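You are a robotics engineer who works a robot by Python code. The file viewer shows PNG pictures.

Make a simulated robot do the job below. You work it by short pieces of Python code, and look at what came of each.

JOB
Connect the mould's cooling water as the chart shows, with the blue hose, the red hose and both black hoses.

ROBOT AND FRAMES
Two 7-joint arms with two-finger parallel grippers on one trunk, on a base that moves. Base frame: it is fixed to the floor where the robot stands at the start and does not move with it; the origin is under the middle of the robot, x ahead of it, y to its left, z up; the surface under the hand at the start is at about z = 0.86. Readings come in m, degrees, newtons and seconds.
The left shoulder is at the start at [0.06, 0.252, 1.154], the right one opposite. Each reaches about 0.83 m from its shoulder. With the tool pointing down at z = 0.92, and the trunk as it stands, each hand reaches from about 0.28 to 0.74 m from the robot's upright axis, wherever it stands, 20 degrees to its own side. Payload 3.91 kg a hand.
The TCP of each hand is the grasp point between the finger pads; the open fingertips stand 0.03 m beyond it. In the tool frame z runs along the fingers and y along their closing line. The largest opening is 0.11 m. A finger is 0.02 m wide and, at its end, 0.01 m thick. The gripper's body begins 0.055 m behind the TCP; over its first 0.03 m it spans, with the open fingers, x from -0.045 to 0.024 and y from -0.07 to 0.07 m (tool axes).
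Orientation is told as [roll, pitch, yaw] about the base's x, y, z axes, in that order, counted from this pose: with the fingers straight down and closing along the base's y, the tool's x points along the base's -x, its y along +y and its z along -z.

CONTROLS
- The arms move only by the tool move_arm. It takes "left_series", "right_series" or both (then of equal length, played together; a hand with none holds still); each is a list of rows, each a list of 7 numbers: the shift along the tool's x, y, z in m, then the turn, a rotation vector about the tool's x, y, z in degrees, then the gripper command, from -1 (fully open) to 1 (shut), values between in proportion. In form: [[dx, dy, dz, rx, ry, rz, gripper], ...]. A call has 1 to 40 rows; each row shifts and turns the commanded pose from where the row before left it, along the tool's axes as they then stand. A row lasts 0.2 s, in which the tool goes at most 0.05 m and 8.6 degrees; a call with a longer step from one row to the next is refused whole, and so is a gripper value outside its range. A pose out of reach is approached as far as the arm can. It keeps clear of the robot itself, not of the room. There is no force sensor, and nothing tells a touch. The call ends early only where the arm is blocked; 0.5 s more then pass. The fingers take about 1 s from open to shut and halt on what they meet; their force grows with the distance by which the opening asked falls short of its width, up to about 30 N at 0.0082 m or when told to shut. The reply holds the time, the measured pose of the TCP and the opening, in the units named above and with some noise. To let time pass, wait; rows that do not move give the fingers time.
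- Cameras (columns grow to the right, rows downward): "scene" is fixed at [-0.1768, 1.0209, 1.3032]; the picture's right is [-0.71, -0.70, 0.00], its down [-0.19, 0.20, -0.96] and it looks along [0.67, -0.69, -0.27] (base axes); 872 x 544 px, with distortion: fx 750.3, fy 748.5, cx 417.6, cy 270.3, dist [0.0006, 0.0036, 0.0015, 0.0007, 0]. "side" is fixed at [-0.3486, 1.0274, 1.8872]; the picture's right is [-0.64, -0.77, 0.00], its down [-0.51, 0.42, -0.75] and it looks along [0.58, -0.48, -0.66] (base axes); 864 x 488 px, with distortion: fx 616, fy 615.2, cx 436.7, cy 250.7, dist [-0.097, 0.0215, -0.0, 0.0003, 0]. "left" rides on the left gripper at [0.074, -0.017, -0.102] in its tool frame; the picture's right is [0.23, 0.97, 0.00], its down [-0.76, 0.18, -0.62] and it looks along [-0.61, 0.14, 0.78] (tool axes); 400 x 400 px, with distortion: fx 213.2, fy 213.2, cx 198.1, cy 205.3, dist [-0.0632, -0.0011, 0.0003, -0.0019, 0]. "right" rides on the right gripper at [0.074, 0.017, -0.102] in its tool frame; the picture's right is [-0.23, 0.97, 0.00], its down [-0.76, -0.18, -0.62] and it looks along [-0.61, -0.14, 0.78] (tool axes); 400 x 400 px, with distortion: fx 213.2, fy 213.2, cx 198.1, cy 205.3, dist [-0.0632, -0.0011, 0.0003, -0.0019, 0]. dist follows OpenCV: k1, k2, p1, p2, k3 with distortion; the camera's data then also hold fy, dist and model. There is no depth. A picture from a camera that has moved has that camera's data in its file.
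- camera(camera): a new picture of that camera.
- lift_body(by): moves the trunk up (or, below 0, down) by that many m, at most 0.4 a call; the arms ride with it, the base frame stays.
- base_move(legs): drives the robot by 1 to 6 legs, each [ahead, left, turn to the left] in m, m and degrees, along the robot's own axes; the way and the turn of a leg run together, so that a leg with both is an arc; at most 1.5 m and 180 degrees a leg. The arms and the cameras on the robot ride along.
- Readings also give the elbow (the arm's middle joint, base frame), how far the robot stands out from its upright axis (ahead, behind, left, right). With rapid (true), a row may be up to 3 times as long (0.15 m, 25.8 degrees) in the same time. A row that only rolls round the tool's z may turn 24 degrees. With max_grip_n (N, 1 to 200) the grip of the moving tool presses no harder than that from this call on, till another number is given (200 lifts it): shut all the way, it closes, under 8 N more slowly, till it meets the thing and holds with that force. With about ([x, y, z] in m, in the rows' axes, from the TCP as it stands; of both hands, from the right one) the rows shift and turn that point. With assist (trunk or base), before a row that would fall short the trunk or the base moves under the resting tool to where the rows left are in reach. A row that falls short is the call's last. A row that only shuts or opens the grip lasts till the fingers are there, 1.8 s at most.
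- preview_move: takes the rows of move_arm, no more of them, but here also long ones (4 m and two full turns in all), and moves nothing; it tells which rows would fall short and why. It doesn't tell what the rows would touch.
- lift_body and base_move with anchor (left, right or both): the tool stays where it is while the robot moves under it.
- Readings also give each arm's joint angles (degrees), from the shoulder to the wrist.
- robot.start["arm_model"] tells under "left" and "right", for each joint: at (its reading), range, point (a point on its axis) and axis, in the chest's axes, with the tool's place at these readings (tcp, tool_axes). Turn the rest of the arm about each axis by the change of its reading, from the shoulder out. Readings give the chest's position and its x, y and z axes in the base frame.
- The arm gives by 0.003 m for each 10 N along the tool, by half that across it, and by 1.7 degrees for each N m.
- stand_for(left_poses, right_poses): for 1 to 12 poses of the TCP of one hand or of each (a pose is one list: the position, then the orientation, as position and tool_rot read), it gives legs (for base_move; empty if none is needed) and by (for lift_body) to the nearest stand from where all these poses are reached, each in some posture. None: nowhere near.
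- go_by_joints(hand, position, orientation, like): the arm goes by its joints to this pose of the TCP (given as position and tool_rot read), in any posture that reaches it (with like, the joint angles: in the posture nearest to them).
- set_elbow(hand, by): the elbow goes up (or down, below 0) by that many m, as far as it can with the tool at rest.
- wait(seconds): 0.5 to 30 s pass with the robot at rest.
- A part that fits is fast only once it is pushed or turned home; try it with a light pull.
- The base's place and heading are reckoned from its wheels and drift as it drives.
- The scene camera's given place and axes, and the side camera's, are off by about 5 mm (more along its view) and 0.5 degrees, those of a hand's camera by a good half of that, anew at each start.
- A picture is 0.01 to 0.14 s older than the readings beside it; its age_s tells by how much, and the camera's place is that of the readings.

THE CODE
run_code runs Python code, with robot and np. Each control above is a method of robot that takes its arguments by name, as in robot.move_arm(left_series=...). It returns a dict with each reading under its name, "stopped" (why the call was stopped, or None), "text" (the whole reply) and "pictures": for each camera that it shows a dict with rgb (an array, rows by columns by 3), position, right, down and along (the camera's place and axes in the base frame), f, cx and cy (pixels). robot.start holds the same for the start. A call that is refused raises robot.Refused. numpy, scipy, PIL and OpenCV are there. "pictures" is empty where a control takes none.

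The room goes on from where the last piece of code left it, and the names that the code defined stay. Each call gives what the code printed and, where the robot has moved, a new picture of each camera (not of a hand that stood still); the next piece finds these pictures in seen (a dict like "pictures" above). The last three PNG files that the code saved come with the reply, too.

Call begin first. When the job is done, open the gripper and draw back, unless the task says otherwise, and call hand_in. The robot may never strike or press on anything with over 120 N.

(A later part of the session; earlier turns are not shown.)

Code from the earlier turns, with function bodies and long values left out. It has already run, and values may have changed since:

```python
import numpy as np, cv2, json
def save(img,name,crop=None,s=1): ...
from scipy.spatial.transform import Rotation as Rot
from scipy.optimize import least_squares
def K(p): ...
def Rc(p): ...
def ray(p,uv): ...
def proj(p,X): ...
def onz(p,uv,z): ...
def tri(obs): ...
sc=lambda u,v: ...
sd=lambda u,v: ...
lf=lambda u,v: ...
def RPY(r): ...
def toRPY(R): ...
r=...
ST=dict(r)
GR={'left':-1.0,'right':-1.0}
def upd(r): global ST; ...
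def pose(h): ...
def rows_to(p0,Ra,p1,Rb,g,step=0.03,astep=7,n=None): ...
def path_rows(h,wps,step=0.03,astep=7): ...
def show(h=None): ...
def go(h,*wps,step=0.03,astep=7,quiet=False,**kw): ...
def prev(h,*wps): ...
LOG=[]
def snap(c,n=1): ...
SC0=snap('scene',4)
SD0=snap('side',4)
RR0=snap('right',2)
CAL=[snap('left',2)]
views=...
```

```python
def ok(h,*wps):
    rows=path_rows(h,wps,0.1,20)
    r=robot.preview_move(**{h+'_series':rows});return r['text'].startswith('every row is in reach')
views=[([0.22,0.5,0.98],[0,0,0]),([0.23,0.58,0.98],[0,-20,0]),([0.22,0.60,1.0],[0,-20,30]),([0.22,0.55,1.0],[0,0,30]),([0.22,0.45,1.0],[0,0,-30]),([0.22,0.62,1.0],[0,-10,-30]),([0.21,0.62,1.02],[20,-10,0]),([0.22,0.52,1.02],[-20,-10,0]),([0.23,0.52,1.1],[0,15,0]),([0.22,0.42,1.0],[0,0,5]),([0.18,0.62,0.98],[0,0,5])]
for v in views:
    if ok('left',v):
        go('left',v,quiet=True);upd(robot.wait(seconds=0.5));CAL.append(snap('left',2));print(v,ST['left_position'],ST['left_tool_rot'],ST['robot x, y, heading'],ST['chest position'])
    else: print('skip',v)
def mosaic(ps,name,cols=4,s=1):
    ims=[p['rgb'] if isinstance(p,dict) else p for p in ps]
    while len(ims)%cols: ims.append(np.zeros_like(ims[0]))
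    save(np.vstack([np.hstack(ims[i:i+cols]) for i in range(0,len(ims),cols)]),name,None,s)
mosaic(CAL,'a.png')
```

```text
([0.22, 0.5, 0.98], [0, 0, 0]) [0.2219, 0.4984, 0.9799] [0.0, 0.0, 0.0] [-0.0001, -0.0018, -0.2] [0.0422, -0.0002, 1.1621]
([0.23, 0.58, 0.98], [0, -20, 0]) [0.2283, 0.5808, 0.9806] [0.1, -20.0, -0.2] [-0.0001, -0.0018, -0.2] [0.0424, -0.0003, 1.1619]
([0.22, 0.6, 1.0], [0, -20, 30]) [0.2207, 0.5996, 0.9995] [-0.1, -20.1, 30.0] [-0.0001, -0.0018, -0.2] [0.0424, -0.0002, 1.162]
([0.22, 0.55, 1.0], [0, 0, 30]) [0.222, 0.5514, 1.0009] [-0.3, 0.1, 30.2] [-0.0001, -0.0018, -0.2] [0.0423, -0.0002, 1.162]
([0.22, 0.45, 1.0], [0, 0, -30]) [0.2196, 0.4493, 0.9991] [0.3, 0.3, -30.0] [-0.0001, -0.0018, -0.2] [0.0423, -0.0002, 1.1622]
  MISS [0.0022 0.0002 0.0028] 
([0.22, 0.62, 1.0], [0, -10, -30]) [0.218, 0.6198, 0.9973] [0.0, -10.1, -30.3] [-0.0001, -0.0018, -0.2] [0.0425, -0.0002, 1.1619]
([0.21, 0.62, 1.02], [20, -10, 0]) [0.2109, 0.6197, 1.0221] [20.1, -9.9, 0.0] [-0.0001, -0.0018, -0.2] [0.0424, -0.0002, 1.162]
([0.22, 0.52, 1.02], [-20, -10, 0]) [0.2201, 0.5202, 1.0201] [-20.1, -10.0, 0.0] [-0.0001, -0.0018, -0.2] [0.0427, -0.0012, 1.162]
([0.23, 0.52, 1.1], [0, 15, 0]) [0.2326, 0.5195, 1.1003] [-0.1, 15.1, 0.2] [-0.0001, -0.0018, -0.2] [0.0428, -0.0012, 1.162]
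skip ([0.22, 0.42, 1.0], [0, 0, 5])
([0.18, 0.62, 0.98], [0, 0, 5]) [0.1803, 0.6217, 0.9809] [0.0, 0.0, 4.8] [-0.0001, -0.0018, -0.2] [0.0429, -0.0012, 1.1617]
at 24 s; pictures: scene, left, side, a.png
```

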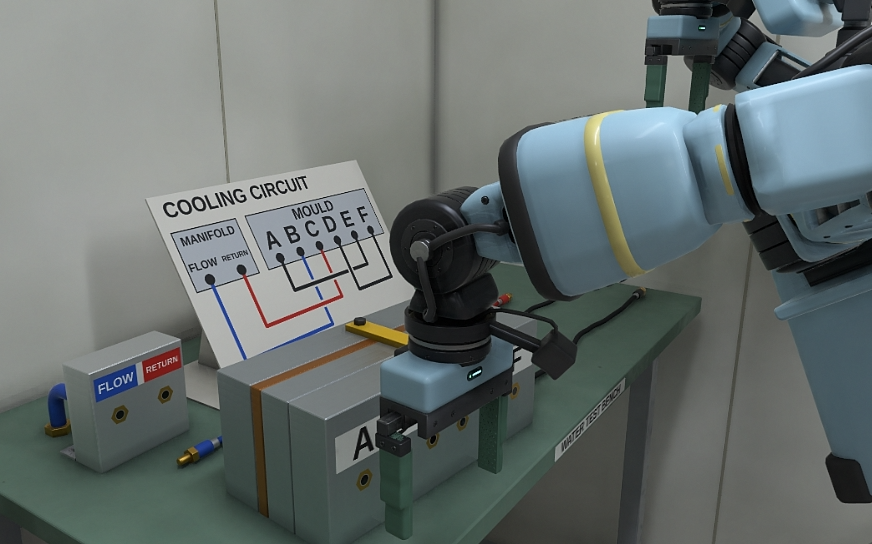

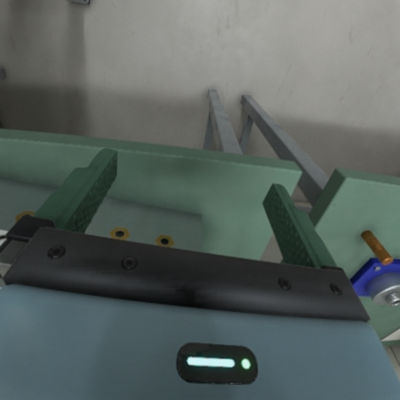

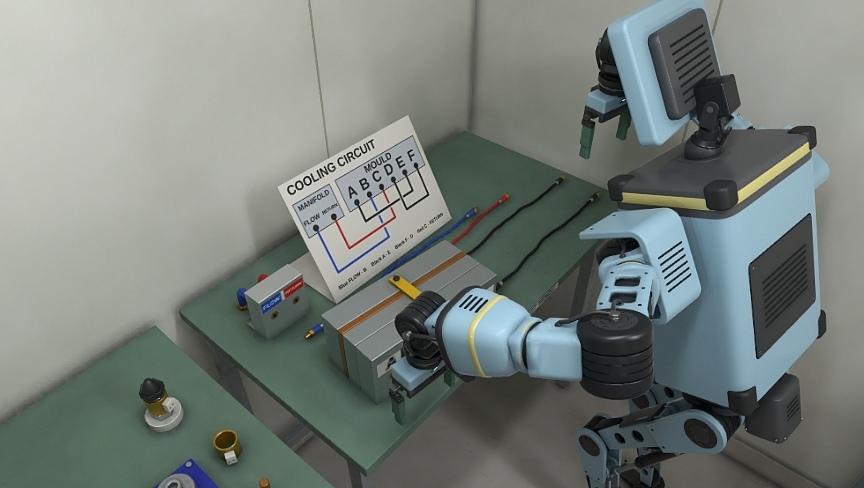

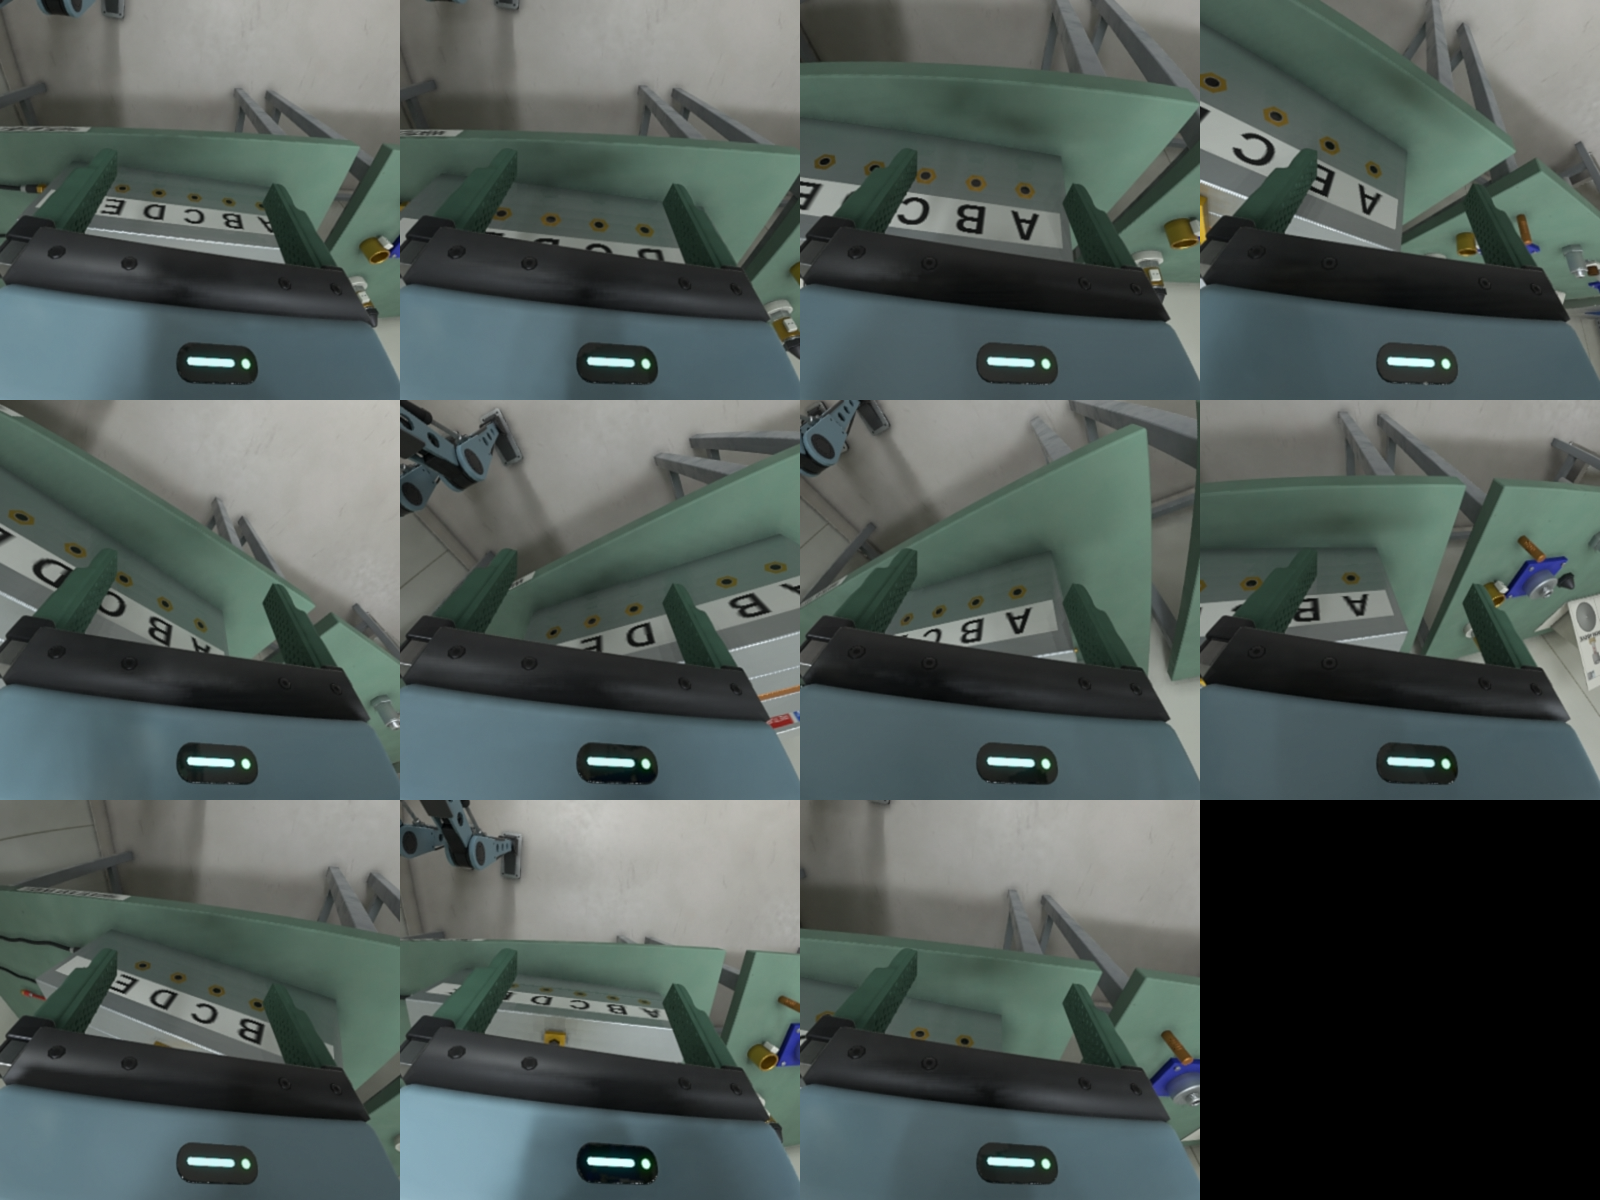

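```python
save(CAL[2]['rgb'],'a.png',(100,140,250,220),8)
save(SC0['rgb'],'b.png',(340,380,530,500),7)
save(SC0['rgb'],'c.png',(90,370,240,480),8)
```

```text
at 24 s; pictures: a.png, b.png, c.png
```

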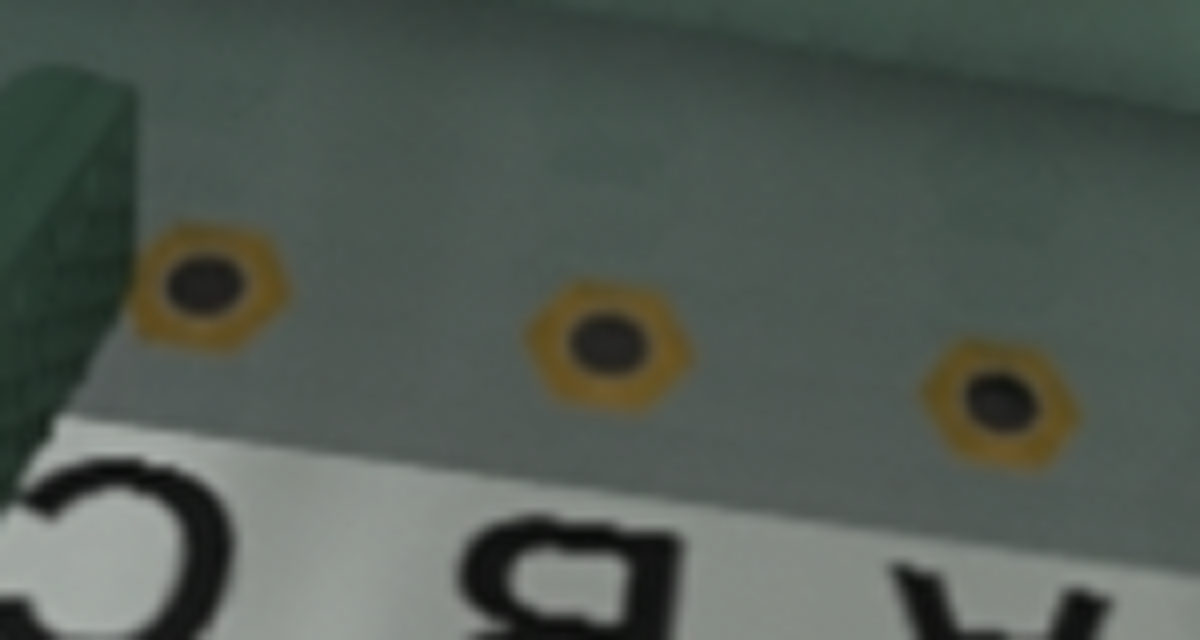

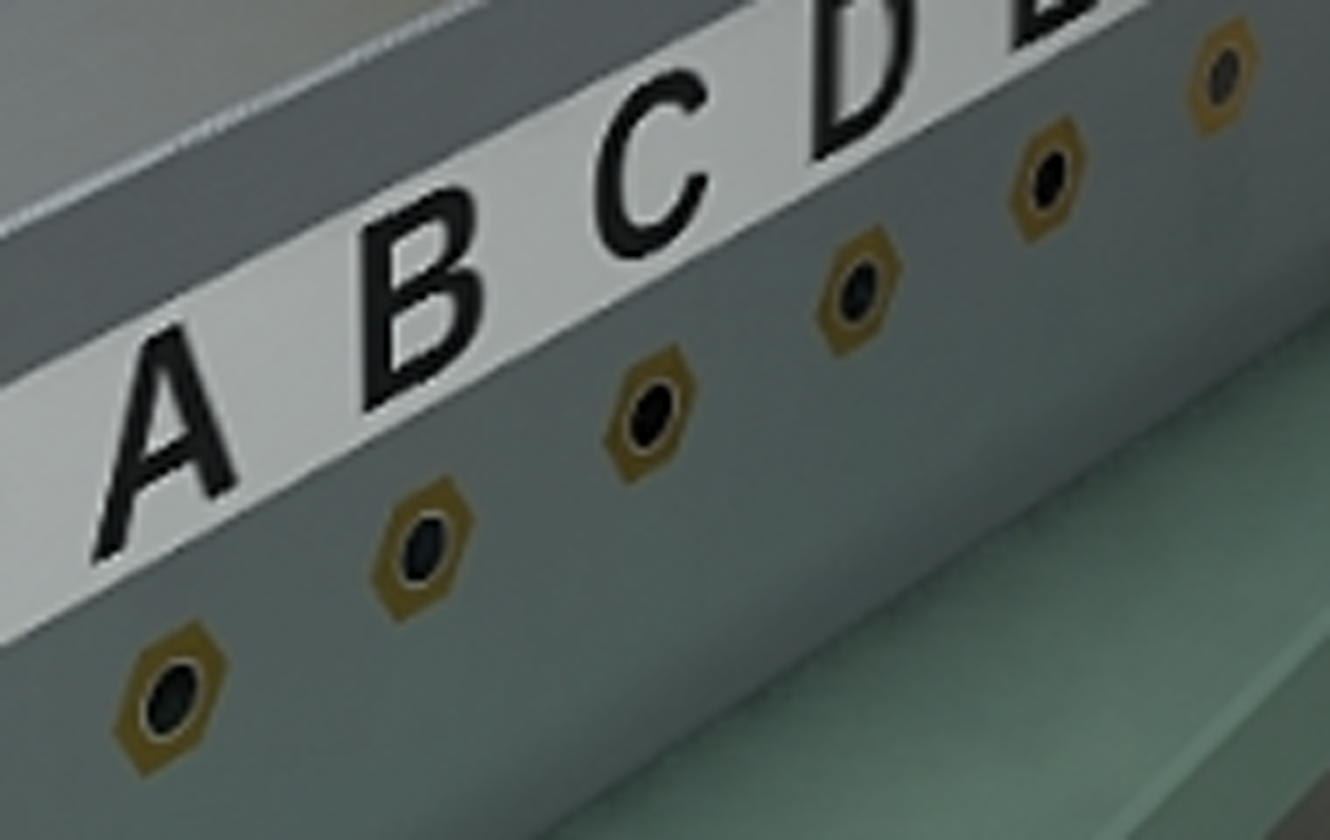

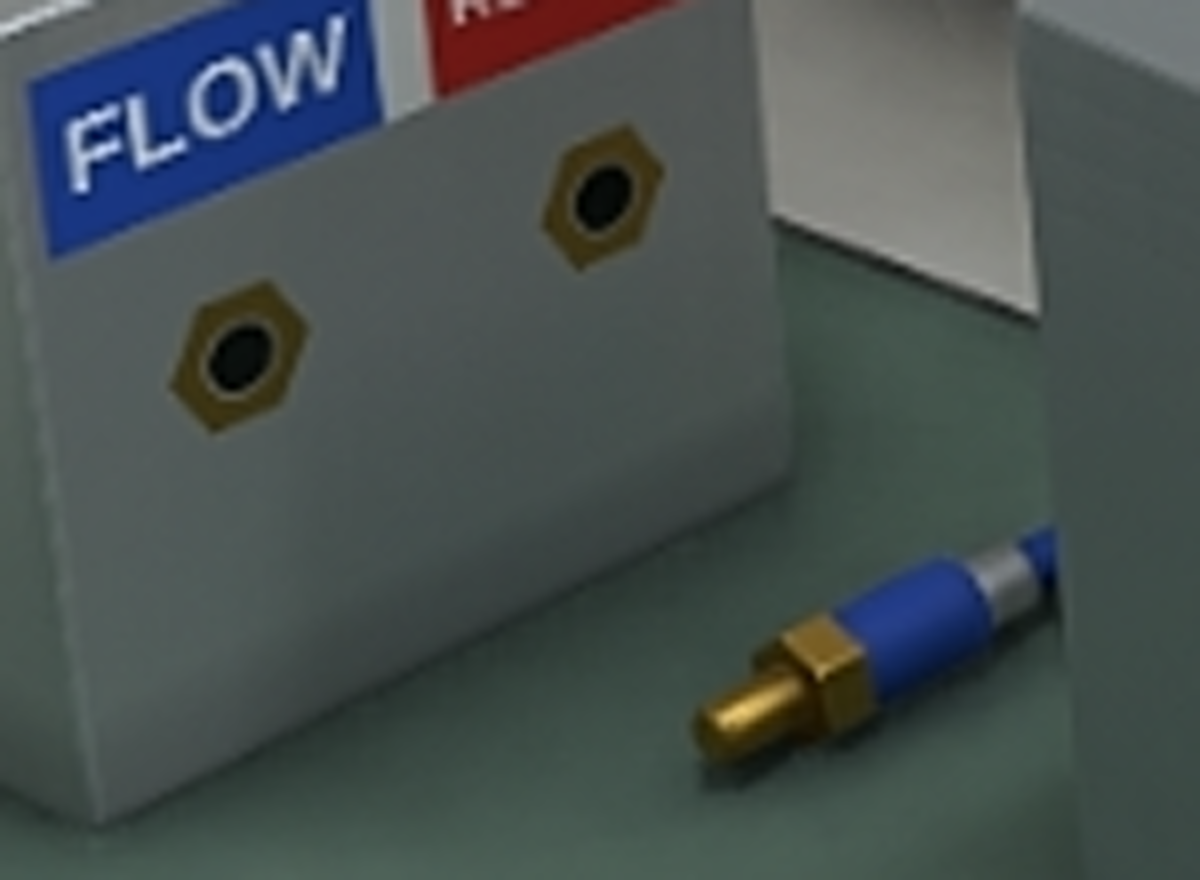

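```python
from scipy import ndimage as ndi
def find_ports(img,s=4):
    im=cv2.resize(img,None,fx=s,fy=s,interpolation=cv2.INTER_CUBIC).astype(float)
    im=cv2.GaussianBlur(im,(0,0),1.5)
    r,g,b=im[...,0],im[...,1],im[...,2]
    m=((r-b)/(r+b+20)>0.14)&(r>g*0.98)&(g>r*0.55)
    f=ndi.binary_fill_holes(m);holes=f&~m
    lab,n=ndi.label(holes);out=[]
    for i,sl in enumerate(ndi.find_objects(lab)):
        hm=lab[sl]==i+1
        if hm.sum()<6*s*s: continue
        y0,x0=sl[0].start,sl[1].start
        v=r[sl];lo=np.percentile(v[hm],10);hi=np.percentile(v[hm],99)
        w=np.clip((hi-v)/(hi-lo+1e-6),0,0.7)*hm
        cy,cx=ndi.center_of_mass(w)
        out.append(((x0+cx+.5)/s-.5,(y0+cy+.5)/s-.5,hm.sum()/s/s))
    return out
names='ABCDEF'
PORT={k:np.array([0.289+0.0035*i,0.627-0.05*i,0.935]) for i,k in enumerate(names)}
def match(p,pts,proj=proj,tol=12):
    d=find_ports(p['rgb']);res={}
    if not d: return res
    D=np.array(d)[:,:2]
    for k,X in pts.items():
        e=np.linalg.norm(D-proj(p,X),axis=1)
        if e.min()<tol: res[k]=D[e.argmin()]
    return res
for p in CAL:
    print([tuple(np.round(x,1)) for x in find_ports(p['rgb'])].__repr__().replace('np.float64',''));print('   ',proj(p,np.array(list(PORT.values()))).round(0).tolist())
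print(np.round(find_ports(SC0['rgb']),2));print(np.round(find_ports(SD0['rgb']),2))
for p in CAL[:4]:
    print(p['tR'].T@(p['position']-p['tp']),(p['tR'].T@Rc(p).T).T.round(4).tolist())
```

```text
[((122.3), (187.8), (7.5)), ((158.6), (192.5), (6.5)), ((194.2), (196.9), (8.2))]
    [[272.0, 212.0], [237.0, 207.0], [201.0, 202.0], [164.0, 198.0], [126.0, 193.0], [87.0, 188.0]]
[((150.6), (218.7), (29.3)), ((198.5), (224.5), (29.2)), ((244.3), (229.6), (29.2))]
    [[302.0, 243.0], [257.0, 239.0], [209.0, 234.0], [158.0, 228.0], [105.0, 222.0], [52.0, 215.0]]
[((24.3), (161.1), (57.1)), ((125.1), (175.2), (50.6)), ((175.6), (182.5), (42.3)), ((224.7), (189.7), (40.8))]
    [[234.0, 199.0], [182.0, 191.0], [129.0, 184.0], [76.0, 176.0], [23.0, 169.0], [-26.0, 162.0]]
[((11.8), (81.8), (107.4)), ((75.6), (115.8), (80.5)), ((129.4), (145.0), (51.4)), ((173.2), (169.0), (33.7))]
    [[177.0, 180.0], [132.0, 156.0], [76.0, 127.0], [8.0, 92.0], [-60.0, 58.0], [-59.0, 64.0]]
[((21.2), (116.7), (65.5)), ((75.2), (149.5), (47.0)), ((123.3), (178.5), (33.3)), ((164.8), (203.5), (28.7))]
    [[206.0, 235.0], [169.0, 214.0], [126.0, 188.0], [74.0, 158.0], [16.0, 124.0], [-44.0, 87.0]]
[((375.1), (166.7), (48.9)), ((326.2), (181.3), (39.9)), ((233.4), (208.5), (22.6)), ((191.5), (220.6), (16.8)), ((153.5), (231.5), (18.2)), ((380.9), (322.6), (124.6))]
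    [[398.0, 168.0], [346.0, 184.0], [294.0, 199.0], [245.0, 213.0], [200.0, 225.0], [158.0, 237.0]]
[((216.8), (191.6), (28.6)), ((175.3), (201.8), (24.9)), ((138.5), (210.8), (13.5))]
    [[228.0, 196.0], [183.0, 207.0], [143.0, 216.0], [109.0, 224.0], [79.0, 231.0], [53.0, 237.0]]
[((150.5), (177.6), (24.6)), ((51.0), (182.8), (46.2))]
    [[162.0, 184.0], [113.0, 187.0], [58.0, 190.0], [-2.0, 195.0], [-63.0, 199.0], [-112.0, 205.0]]
[((142.1), (165.1), (23.0)), ((178.0), (177.0), (12.6)), ((216.3), (190.1), (18.6)), ((26.5), (191.7), (18.7)), ((38.1), (196.1), (18.9))]
    [[310.0, 228.0], [264.0, 212.0], [220.0, 196.0], [179.0, 182.0], [142.0, 169.0], [107.0, 157.0]]
[]
    [[253.0, 204.0], [220.0, 200.0], [186.0, 196.0], [150.0, 191.0], [114.0, 186.0], [77.0, 182.0]]
[((119.5), (233.4), (32.1))]
    [[171.0, 250.0], [124.0, 242.0], [75.0, 234.0], [25.0, 225.0], [-24.0, 215.0], [-68.0, 206.0]]
[[325.93 260.75  41.06]
 [290.89 306.02 415.69]
 [504.25 299.79  55.06]
 [496.15 303.54  21.69]
 [161.69 364.1  657.62]
 [514.22 390.64  17.5 ]
 [164.8  394.44  37.94]
 [489.52 405.32  26.06]
 [119.63 414.18  64.12]
 [462.32 421.24  36.88]
 [432.76 438.77  47.94]
 [400.08 458.06  61.06]
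 [364.11 479.36  71.56]]
[[385.58 196.32  10.44]
 [364.62 231.61 122.38]
 [468.57 228.27 115.19]
 [261.42 277.31  34.69]
 [293.28 287.31 147.81]
 [427.54 301.51   7.88]
 [227.68 444.81  18.62]]
[ 0.072  -0.0174 -0.1012] [[0.2283, 0.9736, 0.0016], [-0.7614, 0.1796, -0.6229], [-0.6068, 0.1409, 0.7823]]
[ 0.0728 -0.0161 -0.1027] [[0.2258, 0.9742, -0.0004], [-0.7623, 0.1765, -0.6227], [-0.6066, 0.1409, 0.7824]]
[ 0.0715 -0.0159 -0.1015] [[0.2289, 0.9734, -0.0003], [-0.7607, 0.1787, -0.624], [-0.6073, 0.1431, 0.7814]]
[ 0.0719 -0.0161 -0.1021] [[0.2278, 0.9737, -0.0026], [-0.7614, 0.1764, -0.6238], [-0.607, 0.1441, 0.7815]]
at 24 s; pictures: none, as the robot has not moved
```

```python
PORT={k:np.array([0.283+0.0035*i,0.620-0.05*i,0.928]) for i,k in enumerate(names)}
OBS=[(p,k,uv) for p in CAL for k,uv in match(p,PORT,tol=16).items()]
print(len(OBS))
def projRT(p,C,R,X):
    c=(np.atleast_2d(X)-C)@R.T
    return cv2.projectPoints(c,np.zeros(3),np.zeros(3),K(p),np.array(p['dist'],float))[0][:,0].squeeze()
Mn_t=np.mean([p['tR'].T@(p['position']-p['tp']) for p in CAL],0);Mn_R=Rot.from_matrix([Rc(p)@p['tR'] for p in CAL]).mean().as_matrix()
print(Mn_t,Mn_R)
def campose(p,x,mode):
    dR=Rot.from_rotvec(x[3:6]).as_matrix()
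    if mode=='tcp': C=p['tp']+p['tR']@Mn_t;R=Mn_R@p['tR'].T
    else: C=np.array(p['position']);R=Rc(p)
    return C+R.T@x[:3],dR@R
def line(x): 
    return {k:x[:3]+i*x[4]*np.array([np.sin(x[3]),-np.cos(x[3]),0]) for i,k in enumerate(names)}
for mode in ['tcp','cam']:
    def f(x):
        Pn=line(x[6:])
        return np.concatenate([projRT(p,*campose(p,x,mode),Pn[k])-uv for p,k,uv in OBS]+[x[:3]/0.003*0.3,x[3:6]/0.006*0.3])
    s=least_squares(f,np.r_[np.zeros(6),0.283,0.62,0.928,0.07,0.05])
    print(mode,s.x,np.degrees(s.x[9]),'rms',np.sqrt(np.mean(s.fun[:-6]**2)))
    res=s.fun[:-6].reshape(-1,2)
    for p in CAL:
        ii=[i for i,o in enumerate(OBS) if o[0] is p]
        if ii: print('  ',p['id'],res[ii].mean(0).round(2),res[ii].std(0).round(2))
    if mode=='cam': XL=s.x
```

```text
32
[ 0.072  -0.0165 -0.1018] [[ 0.2281  0.9736  0.0001]
 [-0.761   0.1784 -0.6238]
 [-0.6074  0.1422  0.7816]]
tcp [ 0.0021 -0.0056 -0.0034  0.0014 -0.0027  0.0007  0.2869  0.6195  0.9188  0.0737  0.0499] 4.22108454212724 rms 0.41983695615238914
   4 [-0.59 -0.22] [0.01 0.04]
   5 [0.79 0.32] [0.07 0.1 ]
   6 [ 0.15 -0.68] [0.22 0.06]
   7 [-0.11  0.66] [0.04 0.18]
   8 [-0.02 -0.58] [0.19 0.05]
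   9 [-0.08  0.12] [0.22 0.08]
   10 [ 0.02 -0.01] [0.06 0.02]
   11 [-0.5   0.43] [0.08 0.18]
   12 [0.15 0.37] [0.12 0.02]
   14 [-0.14 -0.63] [0. 0.]
cam [ 0.0001 -0.0026 -0.005  -0.006  -0.0059  0.0035  0.2866  0.6183  0.9214  0.0764  0.0499] 4.376579643935129 rms 0.5254754059549059
   4 [0.29 0.63] [0.05 0.08]
   5 [0.74 0.5 ] [0.16 0.13]
   6 [-0.49 -0.87] [0.1 0.2]
   7 [-0.39  0.09] [0.09 0.08]
   8 [0.18 0.46] [0.09 0.09]
   9 [-0.13  0.41] [0.16 0.12]
   10 [-0.16 -0.34] [0.05 0.06]
   11 [0.91 0.35] [0.29 0.11]
   12 [-0.31 -0.95] [0.15 0.03]
   14 [ 0.32 -0.93] [0. 0.]
at 24 s; pictures: none, as the robot has not moved
```

```python
w=[([0.2,0.58,1.13],[0,0,5]),([0.36,0.40,1.13],[0,0,50]),([0.385,0.25,1.13],[0,0,97]),([0.385,0.24,1.0],[0,0,97])]
wr=[([0.40,-0.1,1.2],[0,0,-45]),([0.44,-0.15,1.1],[0,0,-83]),([0.44,-0.15,1.0],[0,0,-83])]
prev('right',*wr);prev('left',*w)
if ok('right',*wr): go('right',*wr)
if ok('left',*w): go('left',*w)
upd(robot.wait(seconds=0.5));show()
a=snap('left',2);b=snap('right',2);V1=[a,b]
save(a['rgb'],'a.png',None,3);save(b['rgb'],'b.png',None,3)
```

```text
every row is in reach
every row is in reach
STOPPED: stopped in row 5 (right hand): the arm was blocked; the commanded pose is now the measured one
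right [0.3454, -0.0209, 1.2204] [0.1, 0.0, -21.9] open 0.1103 q [144.6, 16.3, -75.6, 102.4, 123.5, -103.8, 115.9] elb [0.3424, -0.3186, 1.3196]
  MISS [ 0.0946 -0.1291 -0.2204] time: 25.8
left_position: [0.1786, 0.6227, 0.9809]
left_tool_rot: [-0.2, -0.1, 5.0]
left_opening: 0.1097
left_joint angles: [80.4, 130.7, -74.9, 116.4, 105.0, -69.6, -9.1]
left_elbow: [-0.0957, 0.5222, 1.2738]
right_position: [0.3454, -0.0209, 1.2204]
right_tool_rot: [0.1, 0.0, -21.9]
right_opening:
left [0.3845, 0.2399, 0.9979] [0.0, -0.4, 96.9] open 0.1097 q [-11.6, 139.0, 33.6, 129.9, 112.9, -57.1, 159.4] elb [0.2375, 0.4606, 1.3475]
left [0.3841, 0.2385, 0.9972] [0.1, -0.2, 97.0] open 0.1097 q [-11.8, 139.2, 33.7, 129.8, 113.0, -57.1, 159.5] elb [0.2372, 0.4564, 1.3473]
right [0.3453, -0.021, 1.2204] [0.0, 0.0, -21.9] open 0.1103 q [144.8, 16.2, -75.5, 102.3, 123.6, -103.9, 115.9] elb [0.3429, -0.3159, 1.3172]
at 33 s; pictures: scene, right, left, side, a.png, b.png
```

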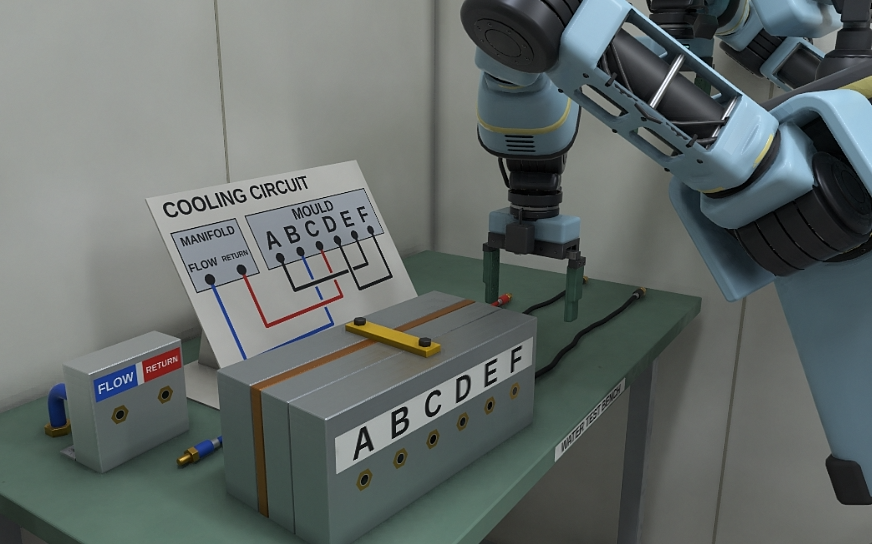

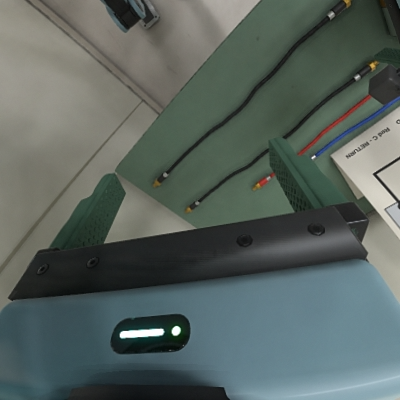

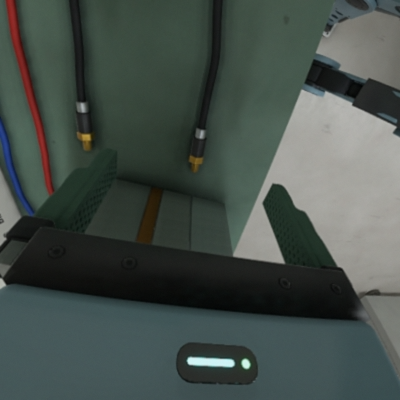

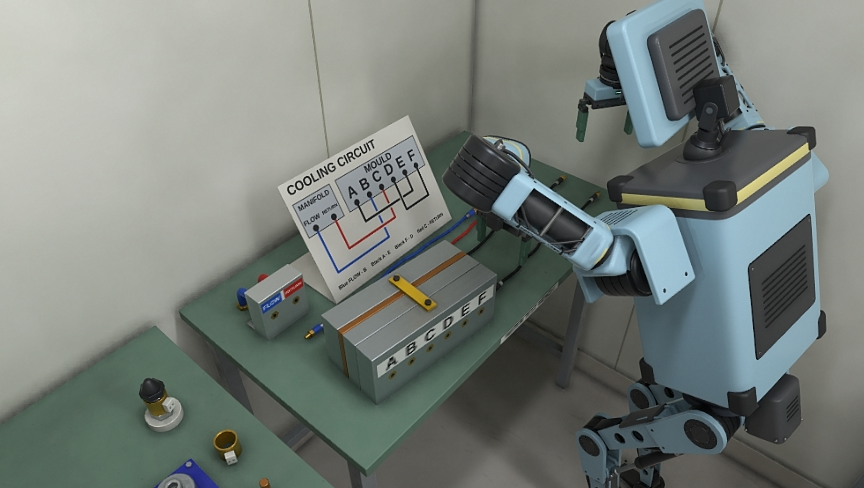

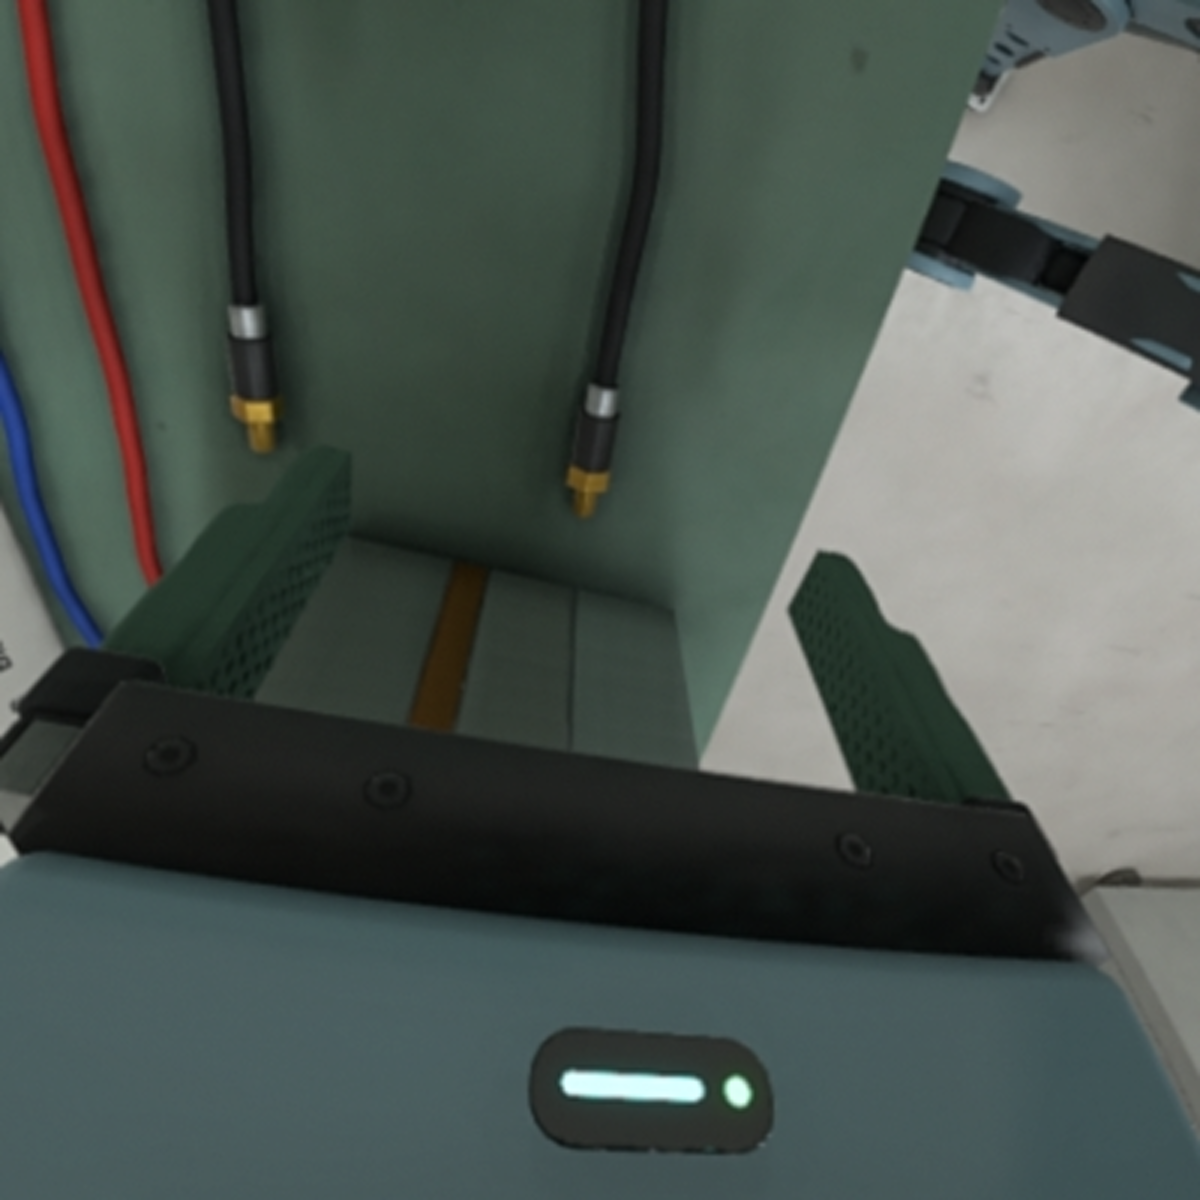

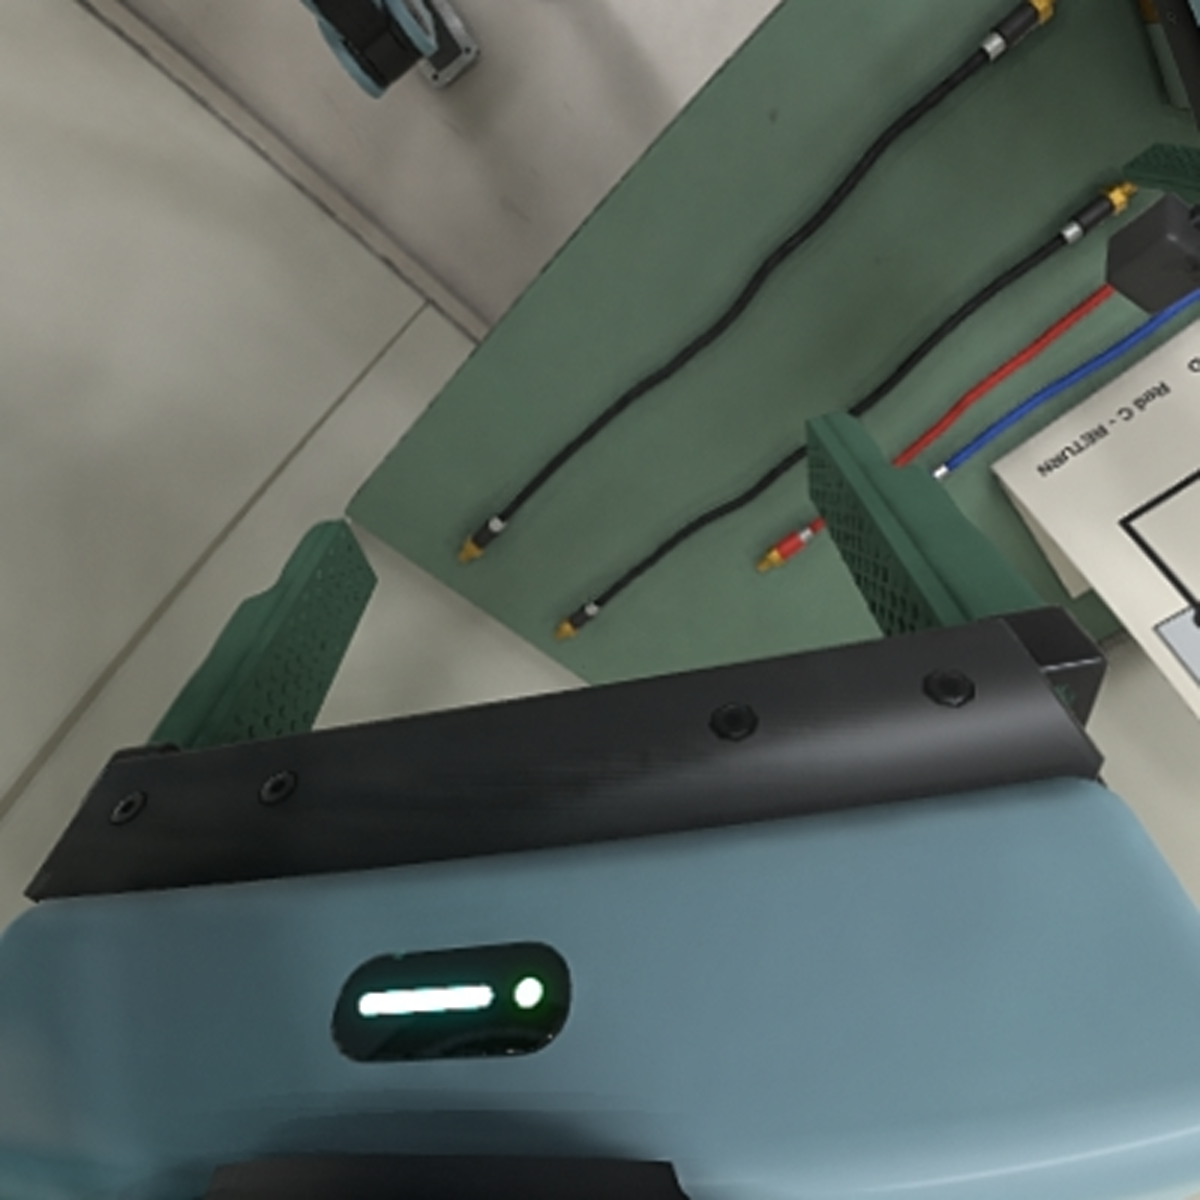

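```python
for uv in [(110,0),(300,160),(485,330)]: print('wall foot',onz(b,lf(*uv),0.0))
for uv in [(245,5),(415,345)]: print('wall foot0',onz(RR0,lf(*uv),0.0))
for uv in [(345,513),(590,682),(783,0)]: print('table',onz(b,lf(*uv),0.86))
print('corner tri',tri([(SC0,(435,30)),(SD0,(473,60))]))
for uv in [(575,365),(640,410)]: print('side foot',onz(SD0,uv,0))
for uv in [(466,130),(180,311),(367,470)]: print('table side',onz(SD0,uv,0.86))
print(ST['stands out'])
save(seen['side']['rgb'],'a.png',(430,0,864,488),2.5)
```

```text
wall foot [-0.3422 -0.4901  0.    ]
wall foot [ 0.0178 -0.4181  0.    ]
wall foot [ 0.429  -0.3447  0.    ]
wall foot0 [-0.0884 -0.4327  0.    ]
wall foot0 [ 0.4964 -0.3694  0.    ]
table [ 0.3769 -0.2952  0.86  ]
table [ 0.6511 -0.2411  0.86  ]
table [0.2908 0.1446 0.86  ]
corner tri (array([0.5837, 0.1846, 1.3383]), [0.0195, 0.0195])
side foot [ 0.4608 -0.3307 -0.    ]
side foot [ 0.1685 -0.3559  0.    ]
table side [ 0.9645 -0.1774  0.86  ]
table side [0.7731 0.8746 0.86  ]
table side [0.1715 0.7636 0.86  ]
[0.455, 0.285, 0.536, 0.377]
at 33 s; pictures: a.png
```

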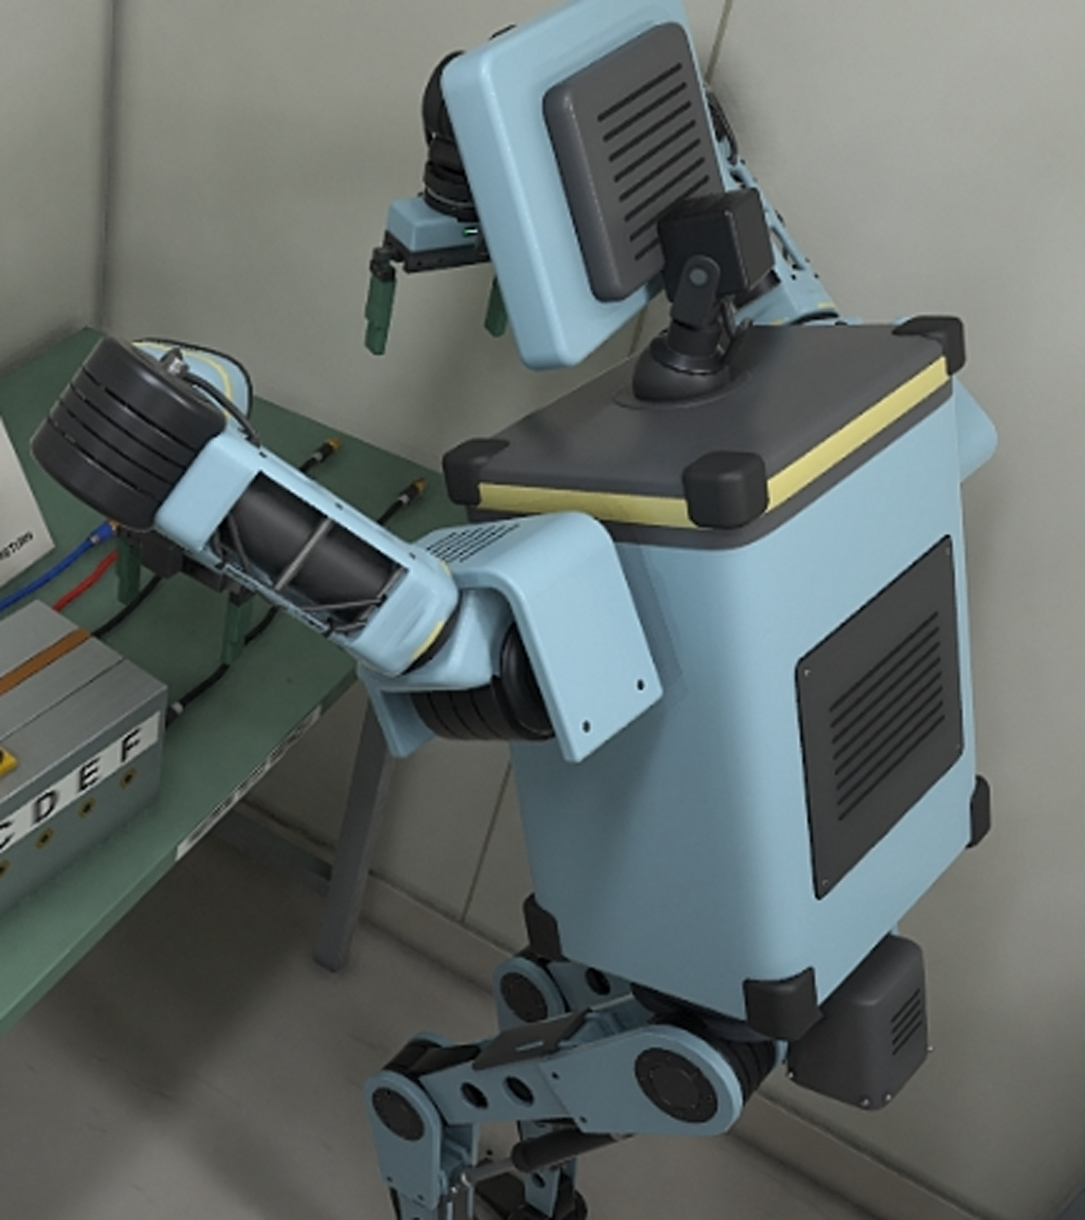

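```python
def wallgap(P): return (P[1]-(-0.41+0.185*P[0]))*0.983
class Halt(Exception): pass
def go(h,*wps,step=0.03,astep=7,quiet=False,chunk=40,**kw):
    rows=path_rows(h,wps,step,astep)
    for i in range(0,len(rows),chunk):
        g0=wallgap(ST['right_elbow'])
        r=upd(robot.move_arm(**{h+'_series':rows[i:i+chunk]},**kw))
        if r.get('stopped'): show(h);raise Halt(r['stopped'])
        g1=wallgap(ST['right_elbow'])
        if g1<0.13 and g1<g0-0.002: show(h);raise Halt('elbow near wall %.3f'%g1)
    r=upd(robot.wait(seconds=0.5))
    e=np.array(wps[-1][0])-pose(h)[0]
    if not quiet: show(h)
    if np.linalg.norm(e)>0.004: print('  MISS',e)
    if np.linalg.norm(e)>0.015: raise Halt('missed')
    return r
go('right',([0.31,0.04,1.235],[0,0,-5]),step=0.02)
print(wallgap(ST['right_elbow']),ST['stands out'])
def mount(x,t=Mn_t,R=Mn_R): return t+R.T@x[:3],Rot.from_rotvec(x[3:6]).as_matrix()@R
xt=np.array([0.0021,-0.0056,-0.0034,0.0014,-0.0027,0.0007])
F=np.array([[0.01,-0.05485,0.03],[-0.01,-0.05485,0.03],[0.01,0.05485,0.03],[-0.01,0.05485,0.03]])
for x in [np.zeros(6),xt,XL]:
    t,R=mount(x);print(t,((projRT(a,t,R,F)+.33)*3).round(0).tolist())
save(CAL[4]['rgb'],'a.png',(40,130,140,250),9)
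save(CAL[4]['rgb'],'b.png',(240,165,340,285),9)
```

```text
right [0.3104, 0.0385, 1.2371] [-0.1, 0.1, -4.9] open 0.1103 q [146.0, 5.1, -71.3, 96.3, 124.0, -105.2, 106.1] elb [0.3435, -0.2548, 1.3296]
0.09009440749999992 [0.455, 0.285, 0.535, 0.319]
[ 0.072  -0.0165 -0.1018] [[355.0, 422.0], [354.0, 502.0], [827.0, 523.0], [793.0, 589.0]]
[ 0.0788 -0.0159 -0.101 ] [[349.0, 450.0], [349.0, 527.0], [812.0, 548.0], [779.0, 610.0]]
[ 0.0771 -0.0176 -0.1042] [[360.0, 443.0], [358.0, 520.0], [815.0, 541.0], [783.0, 604.0]]
at 34 s; pictures: scene, right, side, a.png, b.png
```

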